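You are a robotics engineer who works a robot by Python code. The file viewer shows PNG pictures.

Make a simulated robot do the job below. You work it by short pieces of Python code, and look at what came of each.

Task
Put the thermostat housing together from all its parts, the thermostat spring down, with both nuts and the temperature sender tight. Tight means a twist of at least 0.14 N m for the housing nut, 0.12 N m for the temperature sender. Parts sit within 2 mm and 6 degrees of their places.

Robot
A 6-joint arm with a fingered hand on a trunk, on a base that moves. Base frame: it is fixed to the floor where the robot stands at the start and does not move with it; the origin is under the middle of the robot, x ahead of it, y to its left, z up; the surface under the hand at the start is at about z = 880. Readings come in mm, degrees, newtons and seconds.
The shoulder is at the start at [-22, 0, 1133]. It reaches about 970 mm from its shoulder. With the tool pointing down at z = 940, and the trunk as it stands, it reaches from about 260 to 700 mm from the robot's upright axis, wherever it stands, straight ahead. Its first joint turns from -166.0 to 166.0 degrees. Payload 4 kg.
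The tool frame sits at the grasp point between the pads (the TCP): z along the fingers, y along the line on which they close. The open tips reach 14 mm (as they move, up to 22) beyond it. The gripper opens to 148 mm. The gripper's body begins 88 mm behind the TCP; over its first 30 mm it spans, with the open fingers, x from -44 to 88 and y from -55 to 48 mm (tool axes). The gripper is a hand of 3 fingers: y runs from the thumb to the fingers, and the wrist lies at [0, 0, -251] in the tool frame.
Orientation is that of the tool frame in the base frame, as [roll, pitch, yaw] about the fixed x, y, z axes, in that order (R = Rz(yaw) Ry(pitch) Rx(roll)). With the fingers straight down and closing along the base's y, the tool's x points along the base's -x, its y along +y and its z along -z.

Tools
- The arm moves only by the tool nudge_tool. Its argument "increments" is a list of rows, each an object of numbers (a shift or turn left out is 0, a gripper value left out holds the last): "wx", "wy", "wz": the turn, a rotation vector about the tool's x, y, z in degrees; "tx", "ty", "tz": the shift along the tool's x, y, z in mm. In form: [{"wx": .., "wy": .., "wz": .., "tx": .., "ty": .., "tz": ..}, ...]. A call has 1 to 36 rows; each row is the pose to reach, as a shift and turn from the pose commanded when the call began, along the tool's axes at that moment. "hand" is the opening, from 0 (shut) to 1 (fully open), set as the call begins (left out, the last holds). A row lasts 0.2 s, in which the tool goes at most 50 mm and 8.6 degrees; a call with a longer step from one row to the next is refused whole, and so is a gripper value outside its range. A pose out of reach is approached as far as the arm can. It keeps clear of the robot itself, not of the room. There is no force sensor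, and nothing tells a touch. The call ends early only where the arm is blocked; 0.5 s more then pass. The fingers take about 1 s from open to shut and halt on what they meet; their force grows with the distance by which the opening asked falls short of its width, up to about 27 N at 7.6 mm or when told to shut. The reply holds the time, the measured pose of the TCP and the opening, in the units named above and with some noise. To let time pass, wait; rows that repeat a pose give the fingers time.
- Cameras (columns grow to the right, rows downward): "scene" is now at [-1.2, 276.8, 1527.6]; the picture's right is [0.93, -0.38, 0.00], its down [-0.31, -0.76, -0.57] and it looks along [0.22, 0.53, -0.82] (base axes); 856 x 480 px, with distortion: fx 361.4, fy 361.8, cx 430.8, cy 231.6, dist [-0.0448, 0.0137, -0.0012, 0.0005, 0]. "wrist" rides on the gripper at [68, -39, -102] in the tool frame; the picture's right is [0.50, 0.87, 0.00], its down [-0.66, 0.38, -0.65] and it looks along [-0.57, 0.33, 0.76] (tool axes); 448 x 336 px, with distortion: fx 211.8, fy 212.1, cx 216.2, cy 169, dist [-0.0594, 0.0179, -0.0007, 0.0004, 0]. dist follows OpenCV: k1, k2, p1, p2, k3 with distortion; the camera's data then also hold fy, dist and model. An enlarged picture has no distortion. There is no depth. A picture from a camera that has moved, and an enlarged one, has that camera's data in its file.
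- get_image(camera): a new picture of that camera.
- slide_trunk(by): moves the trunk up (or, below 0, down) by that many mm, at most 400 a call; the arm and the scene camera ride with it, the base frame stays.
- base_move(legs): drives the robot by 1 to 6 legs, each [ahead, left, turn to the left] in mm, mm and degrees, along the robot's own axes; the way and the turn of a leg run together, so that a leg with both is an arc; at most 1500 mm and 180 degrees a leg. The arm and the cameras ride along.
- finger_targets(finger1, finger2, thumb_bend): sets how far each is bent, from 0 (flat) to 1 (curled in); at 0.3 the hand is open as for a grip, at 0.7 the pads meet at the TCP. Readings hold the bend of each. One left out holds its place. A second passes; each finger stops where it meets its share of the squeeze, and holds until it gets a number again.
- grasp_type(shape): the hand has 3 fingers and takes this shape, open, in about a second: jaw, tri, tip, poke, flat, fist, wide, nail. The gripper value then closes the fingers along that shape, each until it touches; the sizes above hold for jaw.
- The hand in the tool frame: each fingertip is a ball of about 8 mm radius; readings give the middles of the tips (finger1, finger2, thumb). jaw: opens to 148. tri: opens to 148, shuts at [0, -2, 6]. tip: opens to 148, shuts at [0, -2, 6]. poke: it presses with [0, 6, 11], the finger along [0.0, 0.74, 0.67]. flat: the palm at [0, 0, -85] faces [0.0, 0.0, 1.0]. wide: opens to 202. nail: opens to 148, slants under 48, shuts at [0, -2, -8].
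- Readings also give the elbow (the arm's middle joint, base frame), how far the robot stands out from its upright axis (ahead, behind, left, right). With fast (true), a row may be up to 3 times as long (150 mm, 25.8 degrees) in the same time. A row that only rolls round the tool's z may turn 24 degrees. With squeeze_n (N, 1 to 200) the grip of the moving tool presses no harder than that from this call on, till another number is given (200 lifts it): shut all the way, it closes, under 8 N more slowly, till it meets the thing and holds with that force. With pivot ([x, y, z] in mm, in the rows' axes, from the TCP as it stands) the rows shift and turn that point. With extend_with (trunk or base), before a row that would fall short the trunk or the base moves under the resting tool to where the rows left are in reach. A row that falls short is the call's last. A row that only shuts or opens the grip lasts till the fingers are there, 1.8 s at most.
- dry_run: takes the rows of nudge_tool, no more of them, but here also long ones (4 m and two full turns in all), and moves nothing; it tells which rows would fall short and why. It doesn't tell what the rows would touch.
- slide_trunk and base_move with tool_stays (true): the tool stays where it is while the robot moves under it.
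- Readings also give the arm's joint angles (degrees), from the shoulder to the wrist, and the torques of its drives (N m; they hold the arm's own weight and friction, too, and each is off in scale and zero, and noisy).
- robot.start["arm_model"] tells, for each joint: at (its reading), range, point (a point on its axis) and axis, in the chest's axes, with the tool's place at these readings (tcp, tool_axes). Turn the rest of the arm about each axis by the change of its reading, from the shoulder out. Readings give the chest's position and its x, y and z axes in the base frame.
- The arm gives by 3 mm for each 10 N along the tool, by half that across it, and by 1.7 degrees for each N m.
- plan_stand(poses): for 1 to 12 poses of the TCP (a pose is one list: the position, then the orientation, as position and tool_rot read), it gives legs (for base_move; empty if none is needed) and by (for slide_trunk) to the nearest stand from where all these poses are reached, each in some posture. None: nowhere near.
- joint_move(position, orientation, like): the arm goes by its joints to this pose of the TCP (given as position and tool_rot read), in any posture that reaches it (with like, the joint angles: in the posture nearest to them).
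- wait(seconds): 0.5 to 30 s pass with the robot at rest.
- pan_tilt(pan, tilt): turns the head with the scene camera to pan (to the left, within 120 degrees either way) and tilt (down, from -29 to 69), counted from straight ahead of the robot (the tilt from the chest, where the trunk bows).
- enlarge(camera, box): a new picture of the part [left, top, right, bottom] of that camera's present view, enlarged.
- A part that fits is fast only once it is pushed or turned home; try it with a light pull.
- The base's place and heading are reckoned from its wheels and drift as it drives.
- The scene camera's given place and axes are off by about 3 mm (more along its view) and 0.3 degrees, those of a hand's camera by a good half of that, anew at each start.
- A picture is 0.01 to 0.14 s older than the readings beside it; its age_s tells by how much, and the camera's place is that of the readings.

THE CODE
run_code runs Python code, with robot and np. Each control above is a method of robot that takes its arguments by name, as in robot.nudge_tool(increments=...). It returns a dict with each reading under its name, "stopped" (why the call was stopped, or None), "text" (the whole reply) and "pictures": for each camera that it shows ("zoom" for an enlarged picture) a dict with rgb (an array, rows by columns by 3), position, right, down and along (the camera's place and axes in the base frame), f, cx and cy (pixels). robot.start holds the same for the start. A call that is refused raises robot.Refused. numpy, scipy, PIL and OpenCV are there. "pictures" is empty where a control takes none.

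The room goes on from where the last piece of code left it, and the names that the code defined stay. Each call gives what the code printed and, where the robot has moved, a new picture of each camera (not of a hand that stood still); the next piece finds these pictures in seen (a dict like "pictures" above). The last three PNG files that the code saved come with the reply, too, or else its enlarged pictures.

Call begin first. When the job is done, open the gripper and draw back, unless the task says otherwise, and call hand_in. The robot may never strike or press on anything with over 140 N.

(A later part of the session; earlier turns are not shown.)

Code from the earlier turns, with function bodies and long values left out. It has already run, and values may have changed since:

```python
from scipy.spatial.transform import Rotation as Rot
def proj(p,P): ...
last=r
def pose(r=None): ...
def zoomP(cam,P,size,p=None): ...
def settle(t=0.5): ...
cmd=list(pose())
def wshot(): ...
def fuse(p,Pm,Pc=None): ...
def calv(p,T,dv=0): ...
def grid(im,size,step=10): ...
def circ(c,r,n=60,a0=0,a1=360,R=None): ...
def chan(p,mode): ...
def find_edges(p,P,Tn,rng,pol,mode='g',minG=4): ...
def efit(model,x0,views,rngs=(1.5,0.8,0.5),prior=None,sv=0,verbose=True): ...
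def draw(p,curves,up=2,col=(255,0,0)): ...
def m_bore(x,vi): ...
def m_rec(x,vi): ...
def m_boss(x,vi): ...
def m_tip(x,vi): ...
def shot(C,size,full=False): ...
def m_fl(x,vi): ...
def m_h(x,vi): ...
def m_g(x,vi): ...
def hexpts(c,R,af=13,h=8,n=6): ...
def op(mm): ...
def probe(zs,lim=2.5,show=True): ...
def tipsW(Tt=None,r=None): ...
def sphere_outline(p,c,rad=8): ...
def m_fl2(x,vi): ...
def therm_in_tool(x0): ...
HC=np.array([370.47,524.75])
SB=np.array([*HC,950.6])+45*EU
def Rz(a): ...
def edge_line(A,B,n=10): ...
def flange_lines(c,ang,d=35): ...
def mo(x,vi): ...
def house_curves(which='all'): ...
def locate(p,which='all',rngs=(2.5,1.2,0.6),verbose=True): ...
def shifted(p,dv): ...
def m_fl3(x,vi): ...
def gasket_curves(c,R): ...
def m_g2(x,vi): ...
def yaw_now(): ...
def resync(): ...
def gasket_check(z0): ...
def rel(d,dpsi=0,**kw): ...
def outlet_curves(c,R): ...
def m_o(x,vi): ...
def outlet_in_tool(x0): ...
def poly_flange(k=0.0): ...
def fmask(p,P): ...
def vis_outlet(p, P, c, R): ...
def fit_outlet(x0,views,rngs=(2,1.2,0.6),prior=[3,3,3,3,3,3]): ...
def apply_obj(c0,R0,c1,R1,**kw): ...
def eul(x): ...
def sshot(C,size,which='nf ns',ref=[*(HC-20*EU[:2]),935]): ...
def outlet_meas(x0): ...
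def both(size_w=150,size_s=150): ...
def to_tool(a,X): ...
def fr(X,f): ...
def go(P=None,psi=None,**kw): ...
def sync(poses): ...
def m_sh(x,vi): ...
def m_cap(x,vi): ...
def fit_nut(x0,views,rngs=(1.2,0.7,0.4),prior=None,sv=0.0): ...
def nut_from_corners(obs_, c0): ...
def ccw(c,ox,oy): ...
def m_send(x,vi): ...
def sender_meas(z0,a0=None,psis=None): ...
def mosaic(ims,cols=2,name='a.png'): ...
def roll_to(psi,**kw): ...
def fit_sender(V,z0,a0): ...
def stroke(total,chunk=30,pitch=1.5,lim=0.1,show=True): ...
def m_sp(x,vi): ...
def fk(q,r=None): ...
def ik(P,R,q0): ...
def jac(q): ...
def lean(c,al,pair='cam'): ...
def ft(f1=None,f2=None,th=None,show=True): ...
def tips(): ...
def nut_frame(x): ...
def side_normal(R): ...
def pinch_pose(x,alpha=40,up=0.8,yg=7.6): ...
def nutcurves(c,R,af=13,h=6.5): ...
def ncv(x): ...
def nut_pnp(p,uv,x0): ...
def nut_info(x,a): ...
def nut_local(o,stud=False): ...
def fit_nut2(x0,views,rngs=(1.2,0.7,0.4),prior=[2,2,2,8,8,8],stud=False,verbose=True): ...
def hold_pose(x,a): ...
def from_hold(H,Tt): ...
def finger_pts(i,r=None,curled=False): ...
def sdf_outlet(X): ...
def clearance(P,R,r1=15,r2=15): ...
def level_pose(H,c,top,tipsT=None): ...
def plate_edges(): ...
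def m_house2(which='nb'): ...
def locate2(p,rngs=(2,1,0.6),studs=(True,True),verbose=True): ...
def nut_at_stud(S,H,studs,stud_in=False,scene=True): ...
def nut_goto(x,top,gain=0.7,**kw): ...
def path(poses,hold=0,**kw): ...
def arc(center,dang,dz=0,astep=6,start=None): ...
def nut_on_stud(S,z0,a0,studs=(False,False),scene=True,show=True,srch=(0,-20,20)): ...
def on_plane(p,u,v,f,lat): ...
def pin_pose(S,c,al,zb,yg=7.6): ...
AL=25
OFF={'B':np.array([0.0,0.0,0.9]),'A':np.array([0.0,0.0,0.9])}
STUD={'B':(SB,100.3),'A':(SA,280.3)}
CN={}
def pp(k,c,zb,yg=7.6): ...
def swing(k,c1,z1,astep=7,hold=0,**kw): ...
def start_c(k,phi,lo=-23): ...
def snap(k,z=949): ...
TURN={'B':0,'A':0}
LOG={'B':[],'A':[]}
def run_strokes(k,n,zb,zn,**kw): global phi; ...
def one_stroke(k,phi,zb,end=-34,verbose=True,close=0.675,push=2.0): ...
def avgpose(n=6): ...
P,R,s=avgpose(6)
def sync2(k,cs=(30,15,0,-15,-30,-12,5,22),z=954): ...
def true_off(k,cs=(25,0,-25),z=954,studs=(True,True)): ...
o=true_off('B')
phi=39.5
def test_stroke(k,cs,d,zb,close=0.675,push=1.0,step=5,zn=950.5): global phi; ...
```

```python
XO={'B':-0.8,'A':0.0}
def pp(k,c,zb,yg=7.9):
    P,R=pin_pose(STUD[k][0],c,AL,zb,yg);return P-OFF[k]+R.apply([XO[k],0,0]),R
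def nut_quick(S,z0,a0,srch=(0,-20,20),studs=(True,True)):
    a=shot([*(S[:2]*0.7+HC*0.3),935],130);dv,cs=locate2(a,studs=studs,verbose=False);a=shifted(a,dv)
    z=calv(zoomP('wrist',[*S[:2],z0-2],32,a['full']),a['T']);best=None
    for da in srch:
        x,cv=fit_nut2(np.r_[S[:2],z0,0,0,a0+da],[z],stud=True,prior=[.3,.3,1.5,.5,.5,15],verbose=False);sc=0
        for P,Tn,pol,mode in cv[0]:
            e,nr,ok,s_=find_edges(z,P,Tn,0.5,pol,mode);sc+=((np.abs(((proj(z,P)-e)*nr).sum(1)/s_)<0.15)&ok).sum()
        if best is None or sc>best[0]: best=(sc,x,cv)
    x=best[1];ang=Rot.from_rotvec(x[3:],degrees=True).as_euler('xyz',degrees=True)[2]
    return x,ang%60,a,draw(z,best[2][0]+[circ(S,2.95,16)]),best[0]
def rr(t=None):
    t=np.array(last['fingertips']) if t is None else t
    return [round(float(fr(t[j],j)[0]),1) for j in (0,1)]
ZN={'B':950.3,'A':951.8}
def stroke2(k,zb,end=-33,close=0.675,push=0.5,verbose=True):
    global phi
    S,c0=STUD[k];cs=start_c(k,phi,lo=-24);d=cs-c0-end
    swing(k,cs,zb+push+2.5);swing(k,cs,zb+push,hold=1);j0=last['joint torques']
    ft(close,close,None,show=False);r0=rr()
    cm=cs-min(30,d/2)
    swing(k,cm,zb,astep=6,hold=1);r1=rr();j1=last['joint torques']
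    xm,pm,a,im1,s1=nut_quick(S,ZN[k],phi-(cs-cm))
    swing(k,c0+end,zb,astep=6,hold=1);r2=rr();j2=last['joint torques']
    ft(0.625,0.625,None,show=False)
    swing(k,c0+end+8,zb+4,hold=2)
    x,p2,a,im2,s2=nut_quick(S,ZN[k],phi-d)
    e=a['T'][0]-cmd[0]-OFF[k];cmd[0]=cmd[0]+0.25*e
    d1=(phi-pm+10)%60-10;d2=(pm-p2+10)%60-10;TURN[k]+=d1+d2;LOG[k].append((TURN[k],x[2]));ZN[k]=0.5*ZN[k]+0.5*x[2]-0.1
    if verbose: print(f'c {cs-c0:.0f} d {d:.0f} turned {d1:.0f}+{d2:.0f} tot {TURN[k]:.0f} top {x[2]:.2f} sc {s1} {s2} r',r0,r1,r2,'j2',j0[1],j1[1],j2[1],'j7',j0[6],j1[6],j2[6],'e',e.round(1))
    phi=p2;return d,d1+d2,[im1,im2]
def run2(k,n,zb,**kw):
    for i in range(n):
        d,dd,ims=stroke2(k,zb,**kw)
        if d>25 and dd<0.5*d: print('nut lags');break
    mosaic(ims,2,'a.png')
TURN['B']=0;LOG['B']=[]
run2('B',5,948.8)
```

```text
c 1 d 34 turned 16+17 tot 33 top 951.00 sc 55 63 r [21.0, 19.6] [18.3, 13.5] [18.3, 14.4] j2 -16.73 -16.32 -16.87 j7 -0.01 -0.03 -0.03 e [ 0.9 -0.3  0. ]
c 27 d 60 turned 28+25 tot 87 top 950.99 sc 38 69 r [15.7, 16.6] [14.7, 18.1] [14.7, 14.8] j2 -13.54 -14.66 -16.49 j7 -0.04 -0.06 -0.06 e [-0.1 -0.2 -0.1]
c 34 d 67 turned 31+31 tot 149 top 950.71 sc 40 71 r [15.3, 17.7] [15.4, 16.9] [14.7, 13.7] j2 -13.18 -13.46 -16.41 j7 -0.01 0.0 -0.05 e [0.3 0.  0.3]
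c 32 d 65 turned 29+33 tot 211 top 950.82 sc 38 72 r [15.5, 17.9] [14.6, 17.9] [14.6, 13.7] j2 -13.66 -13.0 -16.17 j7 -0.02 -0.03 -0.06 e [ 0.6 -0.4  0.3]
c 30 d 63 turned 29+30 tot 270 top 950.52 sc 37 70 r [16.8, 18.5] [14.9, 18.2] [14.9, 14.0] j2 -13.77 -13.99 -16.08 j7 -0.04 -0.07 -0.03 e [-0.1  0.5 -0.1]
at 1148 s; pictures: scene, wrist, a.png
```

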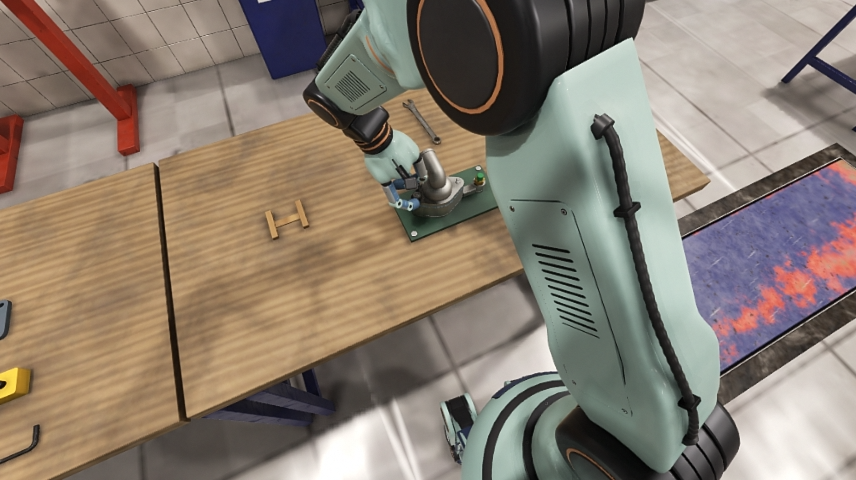

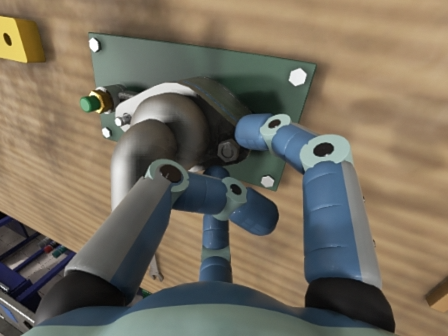

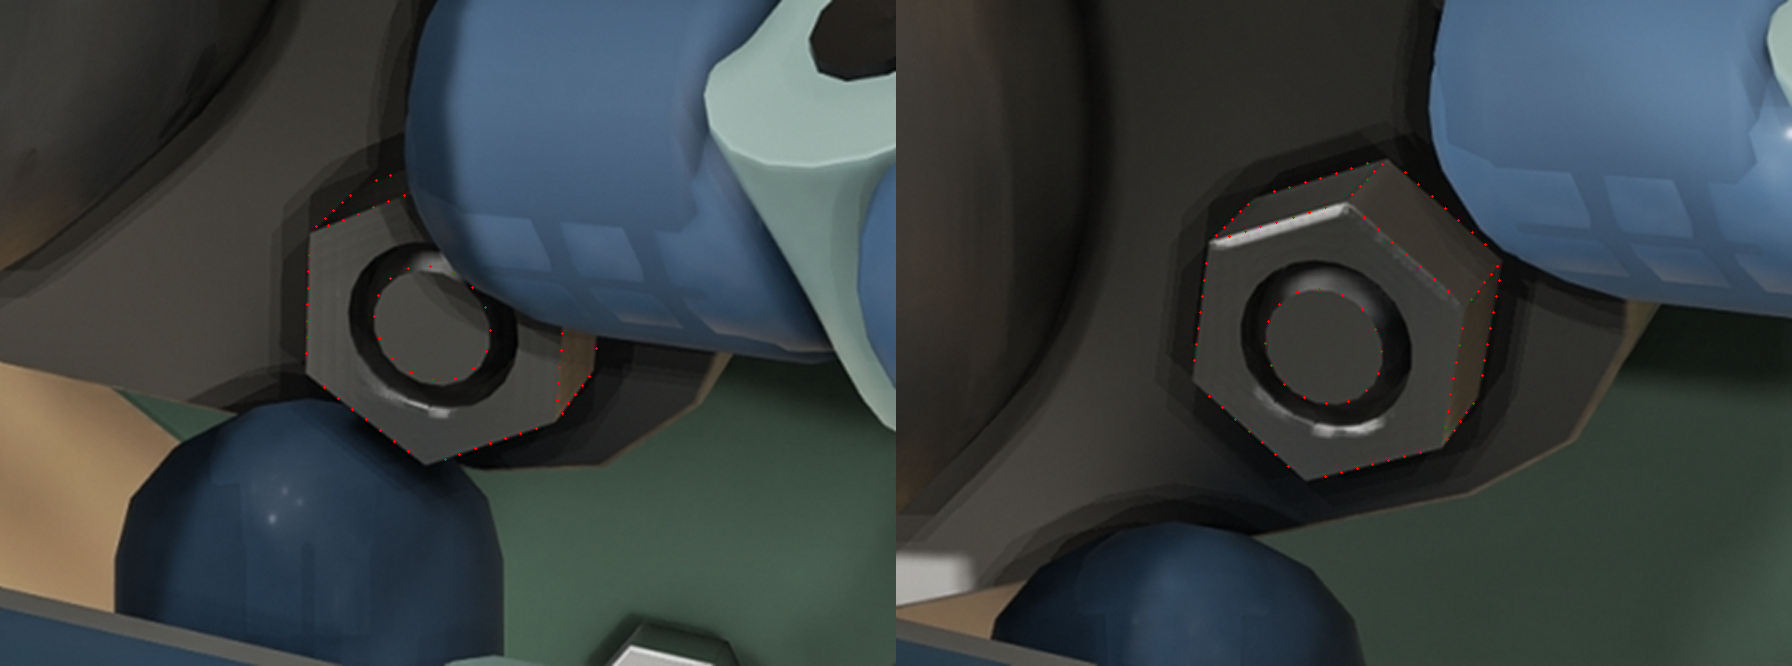

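```python
import linecache
ks=[k for k in linecache.cache if str(k).startswith('code')]
print(ks)
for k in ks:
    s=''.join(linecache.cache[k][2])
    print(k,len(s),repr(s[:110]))
```

```text
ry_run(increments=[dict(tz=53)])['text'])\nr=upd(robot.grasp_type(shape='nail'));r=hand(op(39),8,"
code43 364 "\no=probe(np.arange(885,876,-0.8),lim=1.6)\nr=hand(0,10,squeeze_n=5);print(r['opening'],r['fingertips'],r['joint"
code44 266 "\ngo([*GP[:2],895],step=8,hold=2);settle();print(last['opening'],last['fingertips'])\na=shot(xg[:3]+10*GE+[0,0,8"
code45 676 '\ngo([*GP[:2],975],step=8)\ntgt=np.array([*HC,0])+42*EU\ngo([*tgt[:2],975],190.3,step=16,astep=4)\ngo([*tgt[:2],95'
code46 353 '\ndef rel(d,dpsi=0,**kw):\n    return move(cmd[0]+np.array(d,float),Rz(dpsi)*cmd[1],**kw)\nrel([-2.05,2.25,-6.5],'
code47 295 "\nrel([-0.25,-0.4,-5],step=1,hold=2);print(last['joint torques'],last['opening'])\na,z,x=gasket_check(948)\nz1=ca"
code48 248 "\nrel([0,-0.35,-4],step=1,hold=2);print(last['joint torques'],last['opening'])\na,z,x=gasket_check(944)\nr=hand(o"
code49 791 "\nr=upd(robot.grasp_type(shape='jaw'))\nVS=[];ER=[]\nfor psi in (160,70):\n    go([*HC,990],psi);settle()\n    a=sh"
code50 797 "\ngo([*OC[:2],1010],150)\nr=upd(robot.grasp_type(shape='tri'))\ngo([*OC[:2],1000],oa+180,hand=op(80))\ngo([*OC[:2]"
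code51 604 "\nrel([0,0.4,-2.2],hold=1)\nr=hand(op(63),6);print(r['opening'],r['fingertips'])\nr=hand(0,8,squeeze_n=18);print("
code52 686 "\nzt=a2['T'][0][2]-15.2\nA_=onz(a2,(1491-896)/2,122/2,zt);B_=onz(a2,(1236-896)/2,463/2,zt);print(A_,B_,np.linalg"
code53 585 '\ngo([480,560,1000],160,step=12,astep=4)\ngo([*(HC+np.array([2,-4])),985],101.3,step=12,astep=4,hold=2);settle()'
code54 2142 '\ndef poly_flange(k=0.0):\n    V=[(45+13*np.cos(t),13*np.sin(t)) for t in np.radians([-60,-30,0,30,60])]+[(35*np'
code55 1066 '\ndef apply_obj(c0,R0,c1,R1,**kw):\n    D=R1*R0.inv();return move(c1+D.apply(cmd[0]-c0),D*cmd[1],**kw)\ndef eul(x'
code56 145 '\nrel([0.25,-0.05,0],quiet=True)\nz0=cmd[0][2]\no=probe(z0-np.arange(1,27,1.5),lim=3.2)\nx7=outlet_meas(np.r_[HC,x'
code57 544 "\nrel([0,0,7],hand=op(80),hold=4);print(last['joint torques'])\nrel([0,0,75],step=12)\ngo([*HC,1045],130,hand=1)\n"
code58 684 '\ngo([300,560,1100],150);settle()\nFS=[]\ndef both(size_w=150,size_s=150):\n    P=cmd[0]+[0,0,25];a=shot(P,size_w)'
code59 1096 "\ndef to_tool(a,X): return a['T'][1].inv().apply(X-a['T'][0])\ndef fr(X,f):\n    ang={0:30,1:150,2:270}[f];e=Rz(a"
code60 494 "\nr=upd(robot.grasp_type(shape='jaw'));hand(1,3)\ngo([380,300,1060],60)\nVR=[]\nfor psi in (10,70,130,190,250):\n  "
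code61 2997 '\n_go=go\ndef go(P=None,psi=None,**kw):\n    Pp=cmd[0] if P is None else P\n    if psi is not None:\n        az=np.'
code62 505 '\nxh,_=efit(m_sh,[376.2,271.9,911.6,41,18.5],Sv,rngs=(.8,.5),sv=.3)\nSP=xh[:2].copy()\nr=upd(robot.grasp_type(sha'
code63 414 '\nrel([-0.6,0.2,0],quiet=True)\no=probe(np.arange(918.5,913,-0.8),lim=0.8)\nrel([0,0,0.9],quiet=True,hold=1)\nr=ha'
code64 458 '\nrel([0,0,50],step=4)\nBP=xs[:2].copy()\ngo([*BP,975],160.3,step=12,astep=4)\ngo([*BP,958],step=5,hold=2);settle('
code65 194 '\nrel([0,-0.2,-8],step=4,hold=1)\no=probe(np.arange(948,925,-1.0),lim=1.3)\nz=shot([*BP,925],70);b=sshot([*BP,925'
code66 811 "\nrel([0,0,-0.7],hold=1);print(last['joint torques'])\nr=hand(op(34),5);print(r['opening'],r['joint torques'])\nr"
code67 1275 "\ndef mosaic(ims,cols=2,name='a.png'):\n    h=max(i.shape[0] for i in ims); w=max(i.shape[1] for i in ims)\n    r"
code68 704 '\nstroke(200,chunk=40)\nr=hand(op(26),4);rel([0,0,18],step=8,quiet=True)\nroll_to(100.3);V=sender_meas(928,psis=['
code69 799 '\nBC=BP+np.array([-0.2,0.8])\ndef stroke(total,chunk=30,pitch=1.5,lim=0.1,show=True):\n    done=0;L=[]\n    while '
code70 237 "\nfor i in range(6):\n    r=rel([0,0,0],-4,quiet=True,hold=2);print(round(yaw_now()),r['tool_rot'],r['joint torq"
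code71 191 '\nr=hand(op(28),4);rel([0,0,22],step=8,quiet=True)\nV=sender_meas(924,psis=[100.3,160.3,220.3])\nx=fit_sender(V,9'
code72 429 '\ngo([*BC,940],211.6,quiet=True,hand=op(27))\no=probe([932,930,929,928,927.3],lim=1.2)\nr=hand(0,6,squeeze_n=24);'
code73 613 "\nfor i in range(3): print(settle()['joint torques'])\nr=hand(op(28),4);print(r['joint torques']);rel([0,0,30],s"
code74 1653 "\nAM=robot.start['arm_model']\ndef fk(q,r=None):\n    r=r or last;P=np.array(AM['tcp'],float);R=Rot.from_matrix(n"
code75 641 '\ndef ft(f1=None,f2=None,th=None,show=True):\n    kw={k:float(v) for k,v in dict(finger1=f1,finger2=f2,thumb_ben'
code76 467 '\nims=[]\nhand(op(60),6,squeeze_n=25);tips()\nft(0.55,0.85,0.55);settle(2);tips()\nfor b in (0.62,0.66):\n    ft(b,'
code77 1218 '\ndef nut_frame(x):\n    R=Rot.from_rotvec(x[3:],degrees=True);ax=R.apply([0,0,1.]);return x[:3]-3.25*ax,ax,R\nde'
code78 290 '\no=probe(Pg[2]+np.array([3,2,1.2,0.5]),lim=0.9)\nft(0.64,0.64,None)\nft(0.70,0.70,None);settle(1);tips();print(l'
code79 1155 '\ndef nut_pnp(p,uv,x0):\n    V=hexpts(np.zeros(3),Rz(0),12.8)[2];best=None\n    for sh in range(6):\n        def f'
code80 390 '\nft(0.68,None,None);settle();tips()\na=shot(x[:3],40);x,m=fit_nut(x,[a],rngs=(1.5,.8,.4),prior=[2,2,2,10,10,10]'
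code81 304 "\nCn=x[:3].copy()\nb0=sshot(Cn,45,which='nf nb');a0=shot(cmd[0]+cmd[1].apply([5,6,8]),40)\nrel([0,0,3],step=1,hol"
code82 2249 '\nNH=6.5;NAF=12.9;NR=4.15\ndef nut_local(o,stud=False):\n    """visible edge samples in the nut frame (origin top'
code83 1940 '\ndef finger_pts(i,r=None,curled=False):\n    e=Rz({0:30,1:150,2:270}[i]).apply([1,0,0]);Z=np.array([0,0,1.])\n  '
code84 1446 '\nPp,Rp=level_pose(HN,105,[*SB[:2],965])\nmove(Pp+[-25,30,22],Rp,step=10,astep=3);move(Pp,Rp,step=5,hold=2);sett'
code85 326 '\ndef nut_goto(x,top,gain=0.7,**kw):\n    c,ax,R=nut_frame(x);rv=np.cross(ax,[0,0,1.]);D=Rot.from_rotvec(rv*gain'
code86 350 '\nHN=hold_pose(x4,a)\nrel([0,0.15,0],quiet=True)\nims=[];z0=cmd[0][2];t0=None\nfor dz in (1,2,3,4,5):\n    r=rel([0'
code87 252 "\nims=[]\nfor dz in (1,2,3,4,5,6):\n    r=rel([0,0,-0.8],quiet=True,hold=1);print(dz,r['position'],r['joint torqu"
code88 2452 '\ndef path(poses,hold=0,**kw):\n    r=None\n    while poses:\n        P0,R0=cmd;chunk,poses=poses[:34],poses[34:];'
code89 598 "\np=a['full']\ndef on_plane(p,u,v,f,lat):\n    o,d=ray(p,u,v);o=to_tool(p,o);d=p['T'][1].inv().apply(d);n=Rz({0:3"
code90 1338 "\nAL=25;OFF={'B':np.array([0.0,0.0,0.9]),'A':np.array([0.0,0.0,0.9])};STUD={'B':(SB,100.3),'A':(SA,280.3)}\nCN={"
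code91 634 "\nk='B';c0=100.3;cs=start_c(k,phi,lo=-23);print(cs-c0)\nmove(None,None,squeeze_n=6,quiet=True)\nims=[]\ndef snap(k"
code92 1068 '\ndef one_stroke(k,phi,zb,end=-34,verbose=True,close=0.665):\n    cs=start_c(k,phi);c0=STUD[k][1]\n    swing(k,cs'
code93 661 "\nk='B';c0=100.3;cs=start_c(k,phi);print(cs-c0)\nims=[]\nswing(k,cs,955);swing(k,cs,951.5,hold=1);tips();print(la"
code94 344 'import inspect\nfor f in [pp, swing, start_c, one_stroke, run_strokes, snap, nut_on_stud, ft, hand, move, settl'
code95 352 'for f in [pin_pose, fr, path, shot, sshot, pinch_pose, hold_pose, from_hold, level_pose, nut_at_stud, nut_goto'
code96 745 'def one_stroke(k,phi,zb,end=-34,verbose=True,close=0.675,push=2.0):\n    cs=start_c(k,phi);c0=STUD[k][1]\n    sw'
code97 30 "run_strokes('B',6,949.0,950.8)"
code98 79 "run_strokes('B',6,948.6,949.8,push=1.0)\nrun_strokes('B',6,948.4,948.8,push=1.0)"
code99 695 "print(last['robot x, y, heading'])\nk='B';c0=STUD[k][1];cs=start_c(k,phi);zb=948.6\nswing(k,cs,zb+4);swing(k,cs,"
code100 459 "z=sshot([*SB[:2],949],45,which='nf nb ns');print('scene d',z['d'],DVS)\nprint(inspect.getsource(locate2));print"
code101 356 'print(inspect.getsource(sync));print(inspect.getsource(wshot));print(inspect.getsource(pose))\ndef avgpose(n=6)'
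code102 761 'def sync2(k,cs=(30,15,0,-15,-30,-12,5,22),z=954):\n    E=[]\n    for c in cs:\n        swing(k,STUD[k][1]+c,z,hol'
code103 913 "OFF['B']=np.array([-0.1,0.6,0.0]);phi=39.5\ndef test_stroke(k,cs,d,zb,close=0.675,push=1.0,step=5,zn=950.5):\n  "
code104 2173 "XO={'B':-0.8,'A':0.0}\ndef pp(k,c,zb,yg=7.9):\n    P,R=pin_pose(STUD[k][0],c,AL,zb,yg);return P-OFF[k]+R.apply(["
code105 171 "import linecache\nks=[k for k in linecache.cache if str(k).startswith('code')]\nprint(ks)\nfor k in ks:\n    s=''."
at 1148 s; pictures: none, as the robot has not moved
```

```python
k='B';c0=100.3;S=SB
cs=start_c(k,phi,lo=-30);print(cs-c0)
def hole_meas(S,z0=950.5,a0=None):
    """height of nut top relative to the stud tip from one wrist zoom"""
    a=shot([*S[:2],z0-1],26)
    # first place the camera by the stud tip circle
    d,_=efit(lambda x,vi:[(*circ(S-np.r_[x,0],2.95,24),0,'g')],[0,0],[a],rngs=(1.0,.5,.3),prior=[1,1],verbose=False)
    a=shifted(a,np.r_[d,0])
    x,cv=fit_nut2(np.r_[S[:2],z0,0,0,phi if a0 is None else a0],[a],stud=True,prior=[.05,.05,2,.2,.2,15],verbose=False)
    return x,draw(a,cv[0]+[circ(S,2.95,24)]),d
swing(k,cs,953);swing(k,cs,949.3,hold=1)
ims=[]
def rep(tag):
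    x,im,d=hole_meas(S);ims.append(im);print(tag,'top',x[:3].round(2),d,'j2',last['joint torques'][1],rr(),np.array(last['fingertips'])[:2,2])
rep('open')
ft(0.675,0.675,None,show=False);settle(1);rep('closed')
for z in (950.3,951.3,952.3,950.3,948.3):
    swing(k,cs,z,hold=2);rep(z)
mosaic(ims,4,'a.png')
```

```text
-28.965167165974435
open top [362.43 569.02 950.3 ] [ 0.53 -0.12] j2 -16.12 [22.7, 21.5] [5.7 4.5]
closed top [362.4  568.96 949.25] [-0.31 -0.03] j2 -17.3 [18.2, 15.1] [7.5 6.4]
950.3 top [362.43 569.02 950.24] [0.21 0.62] j2 -17.27 [16.8, 15.1] [7.  6.4]
951.3 top [362.42 569.01 950.32] [0.44 0.01] j2 -18.55 [13.0, 13.9] [5.  5.7]
952.3 top [362.43 569.04 950.36] [-0.08 -0.27] j2 -17.69 [14.3, 13.9] [6.1 5.7]
950.3 top [362.42 569.03 950.41] [0.2  0.15] j2 -16.16 [14.8, 14.3] [6.6 5.7]
948.3 top [362.42 569.03 950.38] [0.   0.24] j2 -14.82 [14.8, 14.0] [6.6 5.8]
at 1159 s; pictures: scene, wrist, a.png
```

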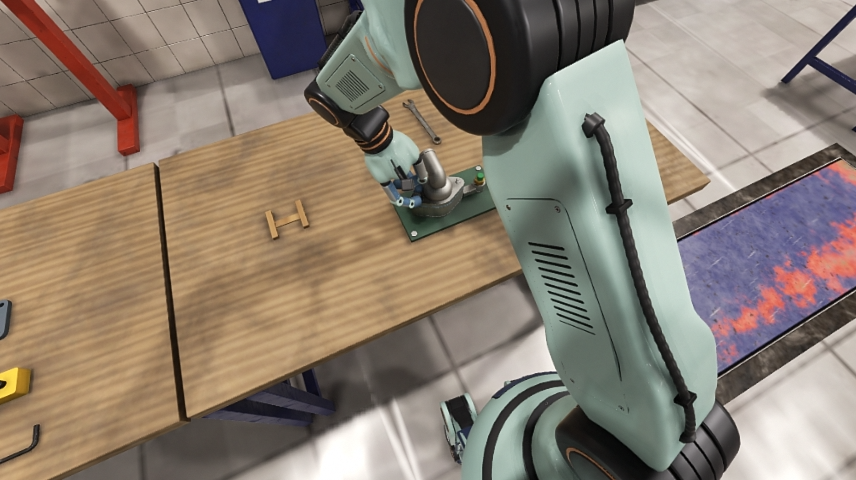

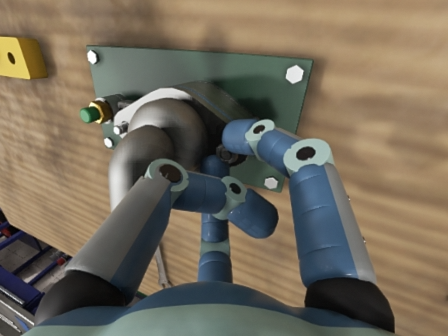

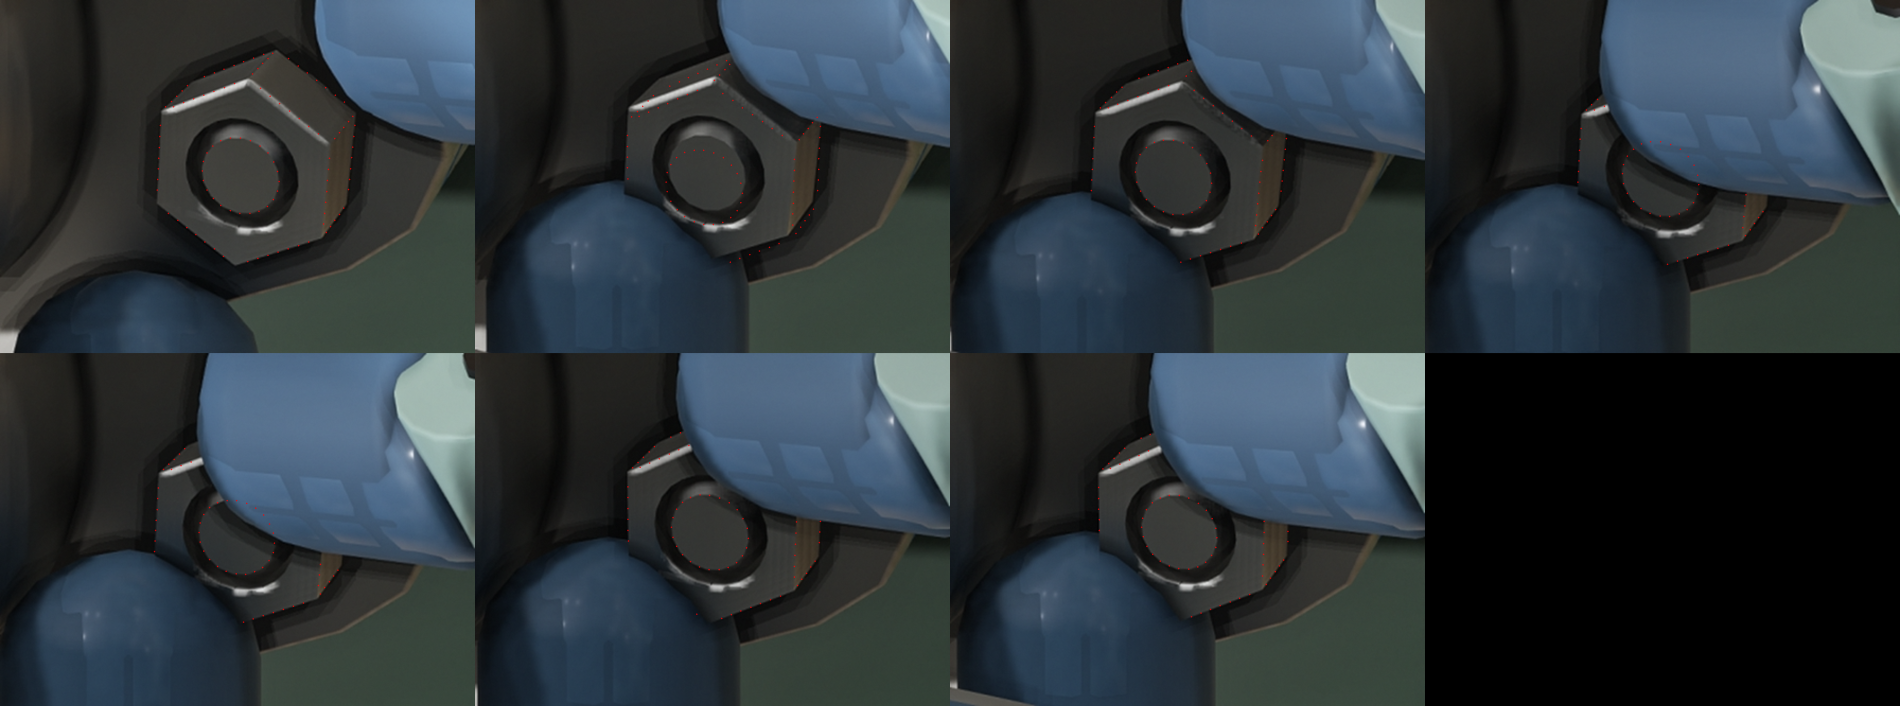

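```python
ft(0.625,0.625,None,show=False);swing('B',CN['B'][0]+4,953,hold=1)
def hole_meas(S,z0=950.5,a0=None,a=None):
    a=calv(zoomP('wrist',[*S[:2],z0-1],26,a['full']),a['T']) if a is not None else shot([*S[:2],z0-1],26)
    d,_=efit(lambda x,vi:[(*circ(S-np.r_[x,0],2.95,24),0,'g')],[0,0],[a],rngs=(0.9,.5,.3),prior=[1,1],verbose=False)
    a=shifted(a,np.r_[d,0])
    x,cv=fit_nut2(np.r_[S[:2],z0,0,0,phi if a0 is None else a0],[a],stud=True,prior=[.05,.05,2,.2,.2,15],verbose=False)
    return x,draw(a,cv[0]+[circ(S,2.95,24)]),d
def stroke2(k,zb,end=-33,close=0.675,push=0.5,verbose=True,opn=0.615):
    global phi
    S,c0=STUD[k];cs=start_c(k,phi,lo=-24);d=cs-c0-end
    swing(k,cs,zb+push+2.5);swing(k,cs,zb+push,hold=1);j0=last['joint torques']
    ft(close,close,None,show=False);r0=rr()
    cm=cs-min(30,d/2)
    swing(k,cm,zb,astep=6,hold=1);r1=rr();j1=last['joint torques']
    xm,pm,a,im1,s1=nut_quick(S,ZN[k],phi-(cs-cm))
    swing(k,c0+end,zb,astep=6,hold=1);r2=rr();j2=last['joint torques']
    ft(opn,opn,None,show=False)
    swing(k,c0+end+8,zb+4,hold=2)
    x,p2,a,im2,s2=nut_quick(S,ZN[k],phi-d)
    xh,im2,_=hole_meas(S,x[2],p2,a)
    e=a['T'][0]-cmd[0]-OFF[k];cmd[0]=cmd[0]+0.25*e
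    d1=(phi-pm+10)%60-10;d2=(pm-p2+10)%60-10;TURN[k]+=d1+d2;LOG[k].append((TURN[k],xh[2]));ZN[k]=0.3*ZN[k]+0.7*xh[2]-0.1
    if verbose: print(f'c {cs-c0:.0f} d {d:.0f} turned {d1:.0f}+{d2:.0f} tot {TURN[k]:.0f} top {x[2]:.2f} {xh[2]:.2f} sc {s1} {s2} r',r0,r1,r2,'j2',j0[1],j1[1],j2[1],'j7',j0[6],j1[6],j2[6],'e',e.round(1))
    phi=p2;return d,d1+d2,[im1,im2]
ZN['B']=950.2
run2('B',7,948.8)
```

```text
c 31 d 64 turned 29+32 tot 331 top 950.83 950.54 sc 39 71 r [14.4, 18.0] [14.2, 17.1] [14.2, 13.3] j2 -13.0 -13.14 -14.6 j7 0.0 -0.03 -0.02 e [-0.1 -0.6 -1.3]
c 30 d 63 turned 0+6 tot 336 top 950.77 950.53 sc 60 71 r [26.6, 18.5] [17.9, 18.3] [18.8, 13.7] j2 -13.42 -13.95 -15.61 j7 -0.04 -0.01 0.0 e [-0.  -0.2 -0.3]
nut lags
at 1185 s; pictures: scene, wrist, a.png
```

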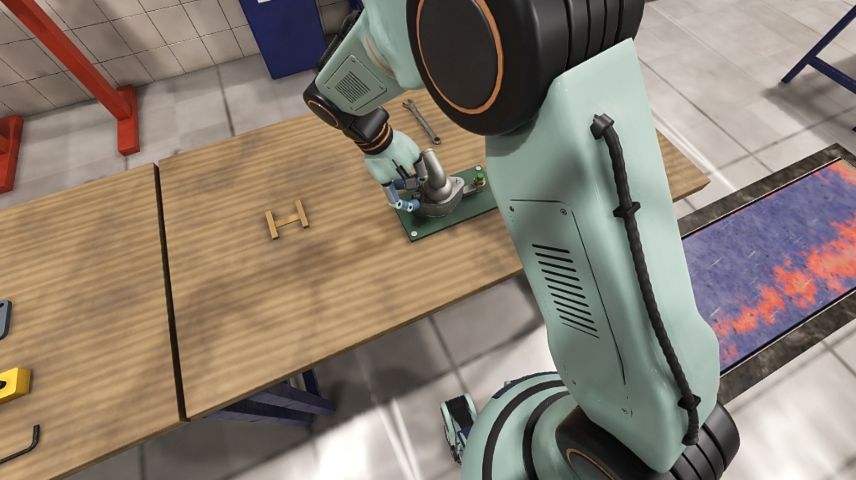

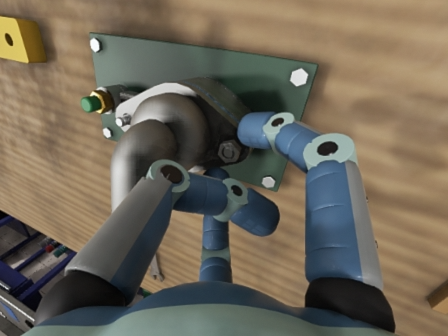

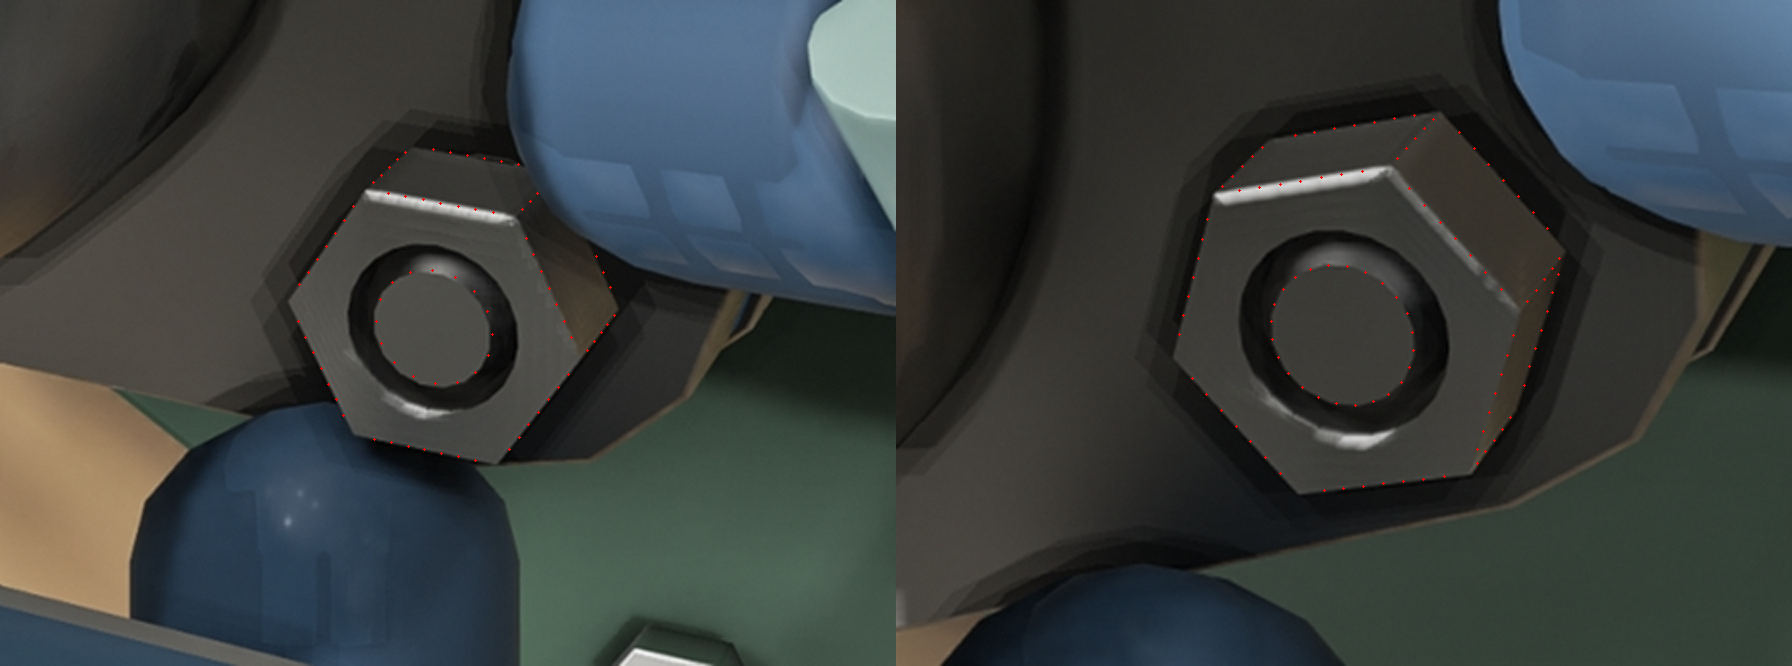

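```python
k='B';c0=100.3;S=SB
sync2('B',z=956)
cs=start_c(k,phi,lo=-24);print(cs-c0,phi)
ims=[]
def rep(tag,a0):
    x,p,a,im,s=nut_quick(S,950.4,a0);xh,im2,_=hole_meas(S,950.4,p,a);ims.append(im)
    print(tag,'ang',round(p,1),'top',xh[2].round(2),'sc',s,'j2',last['joint torques'][1],'j7',last['joint torques'][6],rr(),np.array(last['fingertips'])[:2,2],(a['T'][0]-cmd[0]).round(1));return p
ft(0.625,0.625,None,show=False)
swing(k,cs,953);swing(k,cs,950.5,hold=1);p=rep('open',phi)
ft(0.675,0.675,None,show=False);settle(1);swing(k,cs,949.6,hold=1);p=rep('closed',p)
for c in np.arange(cs-10,c0-38,-10):
    swing(k,c,949.6,astep=5,hold=1);p=rep(round(c-c0),p-5)
ft(0.625,0.625,None,show=False);p=rep('opened',p)
swing(k,CN[k][0]+10,953.5,hold=1);p=rep('back',p)
swing(k,CN[k][0]+25,953.5,hold=1);p=rep('back',p);phi=p
mosaic(ims,4,'a.png')
```

```text
sync [ 0.19 -0.01 -0.13 -0.22  1.45 -0.44] [0.12 0.15 0.13 0.55 0.25 0.65]
24.293368590641876 34.59336859064186
open ang 34.6 top 950.47 sc 64 j2 -14.65 j7 -0.06 [21.9, 23.3] [6.7 5.2] [-0.2  0.6 -0.8]
closed ang 35.1 top 950.47 sc 24 j2 -15.03 j7 0.0 [15.4, 14.0] [5.7 5.9] [-0.2  0.7 -0.6]
14 ang 34.8 top 950.34 sc 23 j2 -15.57 j7 -0.08 [14.0, 14.0] [6.4 5.9] [-0.2  1.2 -0.5]
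4 ang 16.9 top 950.52 sc 32 j2 -14.93 j7 -0.06 [14.5, 14.2] [6.  5.3] [-1.1  0.7  1. ]
-6 ang 8.9 top 950.51 sc 30 j2 -15.5 j7 -0.05 [14.5, 14.2] [6.  5.3] [-0.3  0.6  1.3]
-16 ang 2.0 top 950.48 sc 31 j2 -15.83 j7 0.0 [14.5, 14.2] [6.  5.3] [0.2 0.5 1.3]
-26 ang 52.4 top 950.43 sc 31 j2 -16.28 j7 -0.01 [14.5, 14.2] [6.  5.3] [0.1 0.4 1. ]
-36 ang 50.9 top 950.43 sc 30 j2 -17.03 j7 -0.06 [15.7, 14.2] [5.9 5.3] [ 0.8 -0.4  0.7]
opened ang 45.4 top 950.37 sc 50 j2 -16.84 j7 0.01 [21.9, 19.6] [4.5 5. ] [ 1.3 -0.7  0.4]
back ang 45.3 top 950.34 sc 67 j2 -17.81 j7 -0.05 [22.8, 23.3] [6.2 5.7] [ 0.7 -0.1 -0.1]
back ang 45.2 top 950.37 sc 61 j2 -17.2 j7 -0.05 [22.8, 23.3] [6.2 5.7] [-0.3  0.5  0.7]
at 1214 s; pictures: scene, wrist, a.png
```

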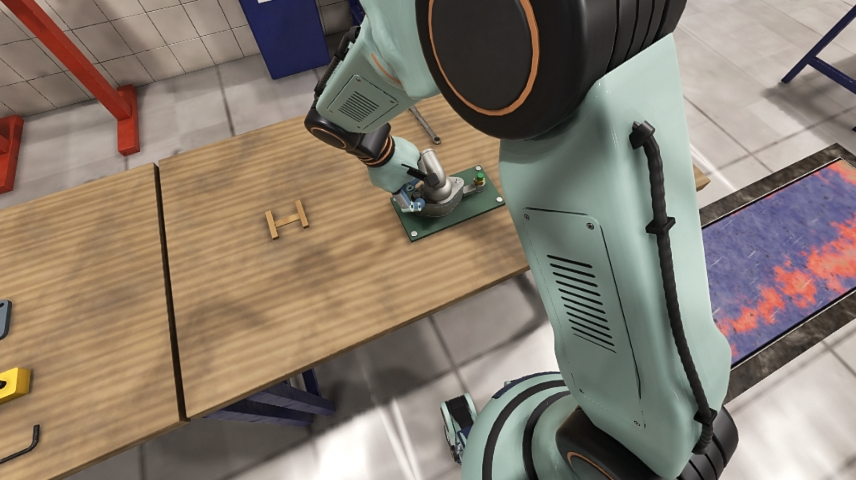

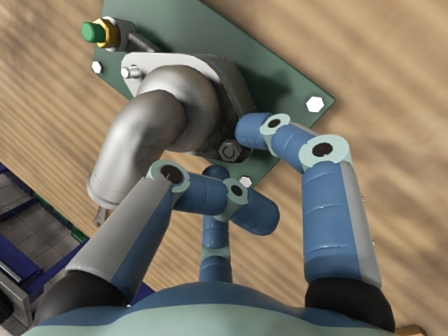

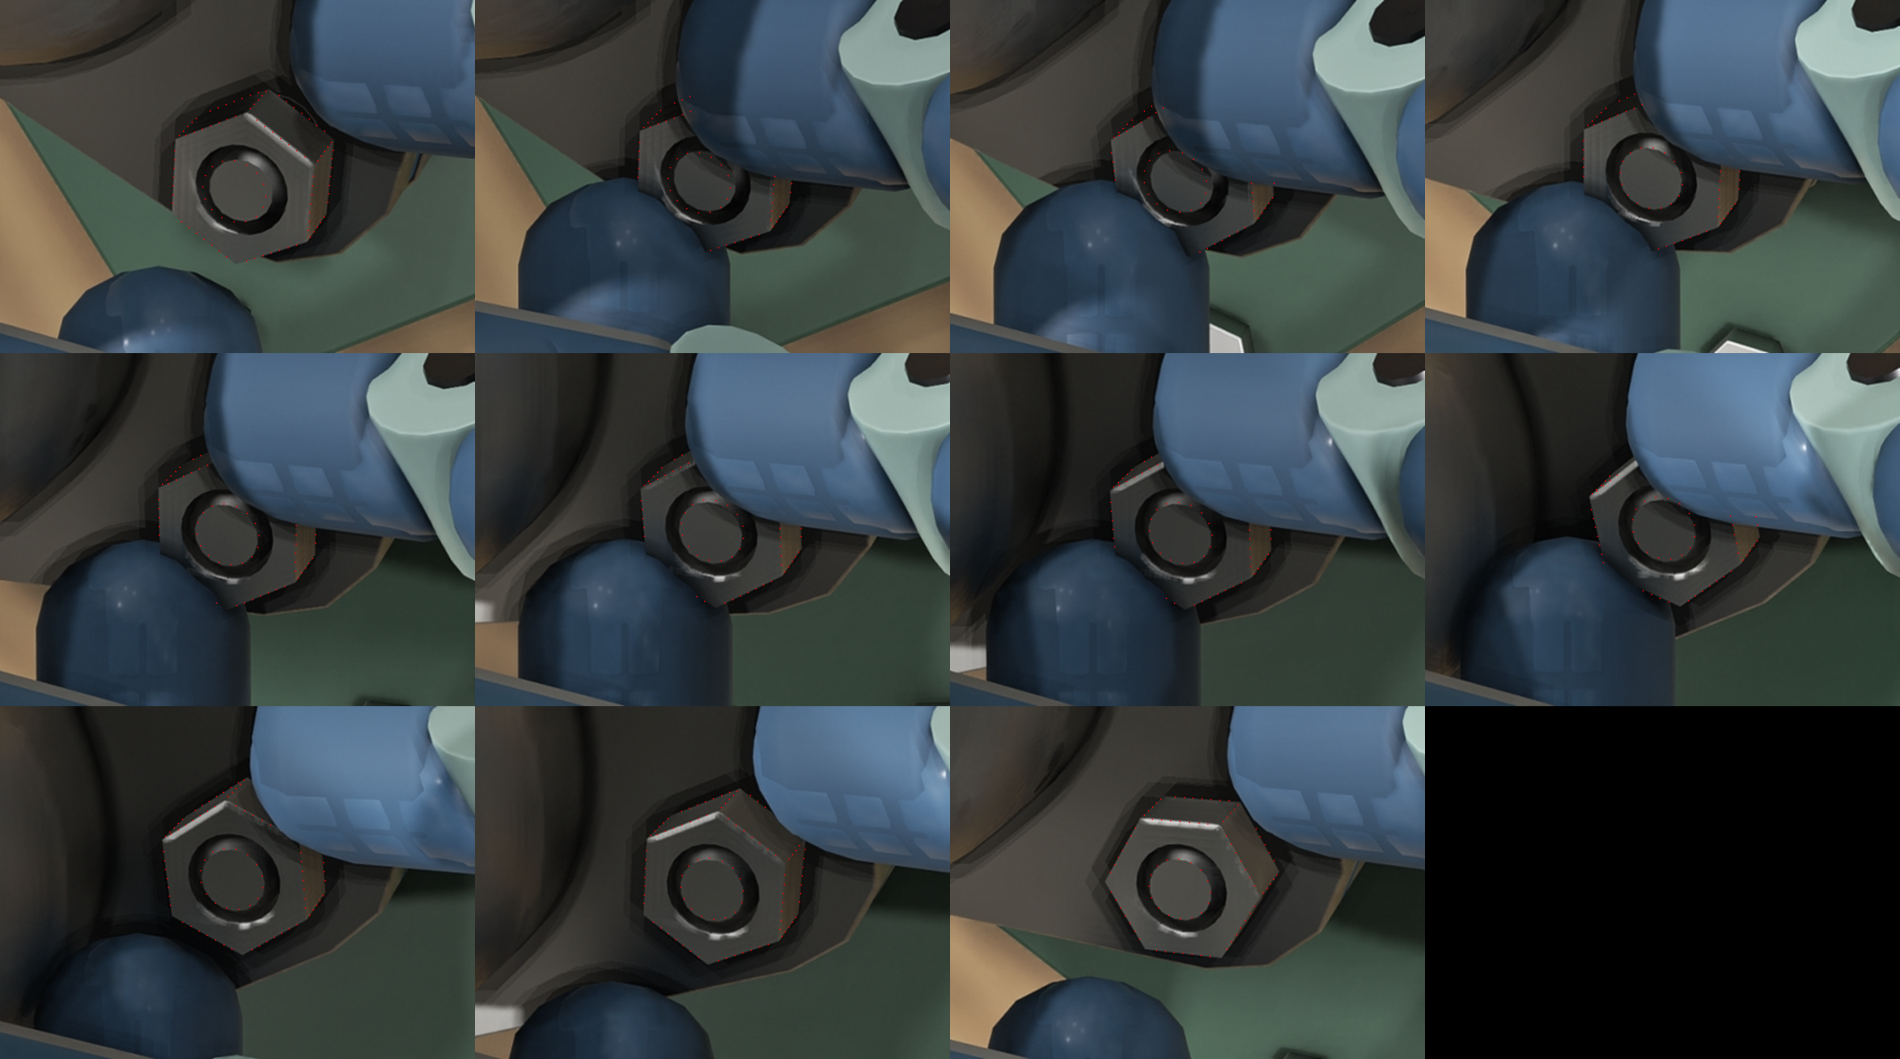

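```python
ANG=0
def track(tag,pred):
    global phi,ANG
    x,p,a,im,s=nut_quick(S,ZN[k],phi-pred,srch=(0,-20,20));xh,im2,_=hole_meas(S,ZN[k],p,a)
    d=(phi-p+30-pred/2)%60-30+pred/2;ANG+=d;phi=p
    print(f"{tag:8s} c {CN[k][0]-c0:4.0f} ang {ANG:6.1f} top {xh[2]:.2f} sc {s} j2 {last['joint torques'][1]} j7 {last['joint torques'][6]}",rr(),(a['T'][0]-cmd[0]).round(1));return im,a
ZN['B']=950.3
for cyc in range(3):
    cs=start_c(k,phi,lo=-24)
    while CN[k][0]<cs-1:
        swing(k,min(cs,CN[k][0]+20),953,hold=1);track('return',0)
    swing(k,cs,950.2,hold=1);track('down',0)
    ft(0.675,0.675,None,show=False);track('closed',0)
    swing(k,cs,949.4,hold=0)
    while CN[k][0]>c0-35:
        swing(k,max(c0-36,CN[k][0]-18),949.4,astep=6,hold=1);track('turn',14)
    ft(0.625,0.625,None,show=False);track('opened',0)
    swing(k,CN[k][0]+8,953.4,hold=1);im,a=track('up',0)
    e=a['T'][0]-cmd[0]-OFF[k];cmd[0]=cmd[0]+0.25*e
mosaic([im],1,'a.png')
```

```text
return   c   19 ang   -0.1 top 950.39 sc 66 j2 -15.64 j7 0.01 [22.8, 23.3] [-0.7 -0.2 -0.3]
return   c   35 ang   -0.5 top 950.36 sc 67 j2 -14.96 j7 -0.02 [22.8, 23.3] [-0.4 -0.5  0. ]
down     c   35 ang    0.0 top 950.33 sc 67 j2 -13.65 j7 -0.03 [22.6, 23.3] [-0.8 -0.2  0.9]
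closed   c   35 ang   -0.2 top 950.39 sc 43 j2 -14.91 j7 -0.06 [15.8, 19.1] [-0.1 -0.2  0.1]
turn     c   17 ang    4.2 top 950.45 sc 21 j2 -15.96 j7 -0.05 [14.1, 13.8] [-0.4  0.   0.2]
turn     c   -1 ang    4.7 top 950.30 sc 22 j2 -16.2 j7 -0.04 [13.2, 13.8] [-0.4  0.2  0.3]
turn     c  -19 ang   -7.9 top 950.43 sc 27 j2 -16.73 j7 -0.05 [15.0, 13.8] [-0.2  0.3  1.1]
turn     c  -36 ang   -0.5 top 950.34 sc 28 j2 -17.15 j7 0.01 [15.4, 13.8] [0.8 0.9 1.1]
opened   c  -36 ang    0.5 top 950.35 sc 50 j2 -17.26 j7 0.02 [20.8, 20.5] [0.6 0.1 0.8]
up       c  -28 ang    0.6 top 950.36 sc 63 j2 -17.71 j7 0.02 [23.0, 23.3] [ 0.2 -0.3  1.1]
return   c   -8 ang    0.8 top 950.37 sc 64 j2 -16.94 j7 0.01 [23.0, 22.5] [-0.3  0.2  0. ]
return   c   12 ang    1.4 top 950.33 sc 75 j2 -16.27 j7 0.03 [23.0, 22.5] [-0.2 -0.1  0.1]
return   c   32 ang    0.7 top 950.36 sc 66 j2 -14.93 j7 0.02 [23.0, 22.5] [-0.7  0.1  0.2]
return   c   34 ang   -0.1 top 950.36 sc 67 j2 -15.04 j7 -0.07 [23.0, 22.5] [-1.   0.1  1.7]
down     c   34 ang    0.5 top 950.33 sc 69 j2 -13.42 j7 -0.04 [23.0, 22.5] [-1.2  0.6  1.2]
closed   c   34 ang   -1.6 top 950.41 sc 41 j2 -14.86 j7 -0.05 [16.3, 18.5] [-0.4  0.6  0.4]
turn     c   16 ang   14.4 top 950.37 sc 31 j2 -14.79 j7 -0.02 [14.4, 14.9] [-1.   0.9  1.4]
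turn     c   -2 ang   32.6 top 950.23 sc 30 j2 -15.62 j7 0.02 [14.4, 14.9] [-0.5  1.   0.2]
turn     c  -20 ang   51.6 top 950.22 sc 29 j2 -16.05 j7 -0.07 [14.4, 14.9] [-0.6  0.5  1.1]
turn     c  -36 ang   66.0 top 950.14 sc 31 j2 -16.92 j7 -0.05 [14.4, 14.9] [0. 1. 1.]
opened   c  -36 ang   65.9 top 950.12 sc 70 j2 -16.89 j7 0.0 [24.3, 21.2] [0.3 0.6 0.9]
up       c  -28 ang   65.7 top 950.13 sc 70 j2 -17.58 j7 0.0 [24.3, 22.8] [-0.5  0.1  0.2]
return   c   -8 ang   65.9 top 950.14 sc 56 j2 -16.88 j7 0.01 [24.3, 22.8] [-0.2  0.4  0.4]
return   c   12 ang   65.9 top 950.08 sc 62 j2 -15.91 j7 0.0 [24.3, 22.8] [ 0.2  0.2 -0.5]
return   c   29 ang   65.3 top 948.29 sc 65 j2 -15.33 j7 -0.04 [24.3, 22.8] [-0.9  0.2 -1.1]
down     c   29 ang   65.6 top 950.16 sc 68 j2 -13.75 j7 -0.05 [22.1, 22.8] [-1.1  0.6  0.8]
closed   c   29 ang   65.7 top 950.21 sc 40 j2 -14.23 j7 -0.05 [15.9, 16.5] [-0.6  0.8  0.3]
turn     c   11 ang   78.1 top 950.06 sc 31 j2 -14.69 j7 -0.07 [15.0, 14.7] [-1.   1.3  0.4]
turn     c   -7 ang   97.0 top 950.06 sc 29 j2 -15.59 j7 -0.06 [15.0, 14.7] [-0.7  0.9  1.4]
turn     c  -25 ang  113.6 top 949.99 sc 30 j2 -16.33 j7 -0.07 [15.0, 14.7] [-0.5  1.3  1.2]
turn     c  -36 ang  124.0 top 949.96 sc 31 j2 -16.66 j7 -0.05 [15.0, 14.7] [-0.2  1.   1.2]
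opened   c  -36 ang  124.3 top 949.89 sc 63 j2 -17.03 j7 0.01 [21.0, 20.8] [-0.2  0.4  0.4]
up       c  -28 ang  124.3 top 949.92 sc 68 j2 -17.66 j7 -0.01 [23.2, 23.1] [ 0.2 -0.1  0.7]
at 1255 s; pictures: scene, wrist, a.png
```

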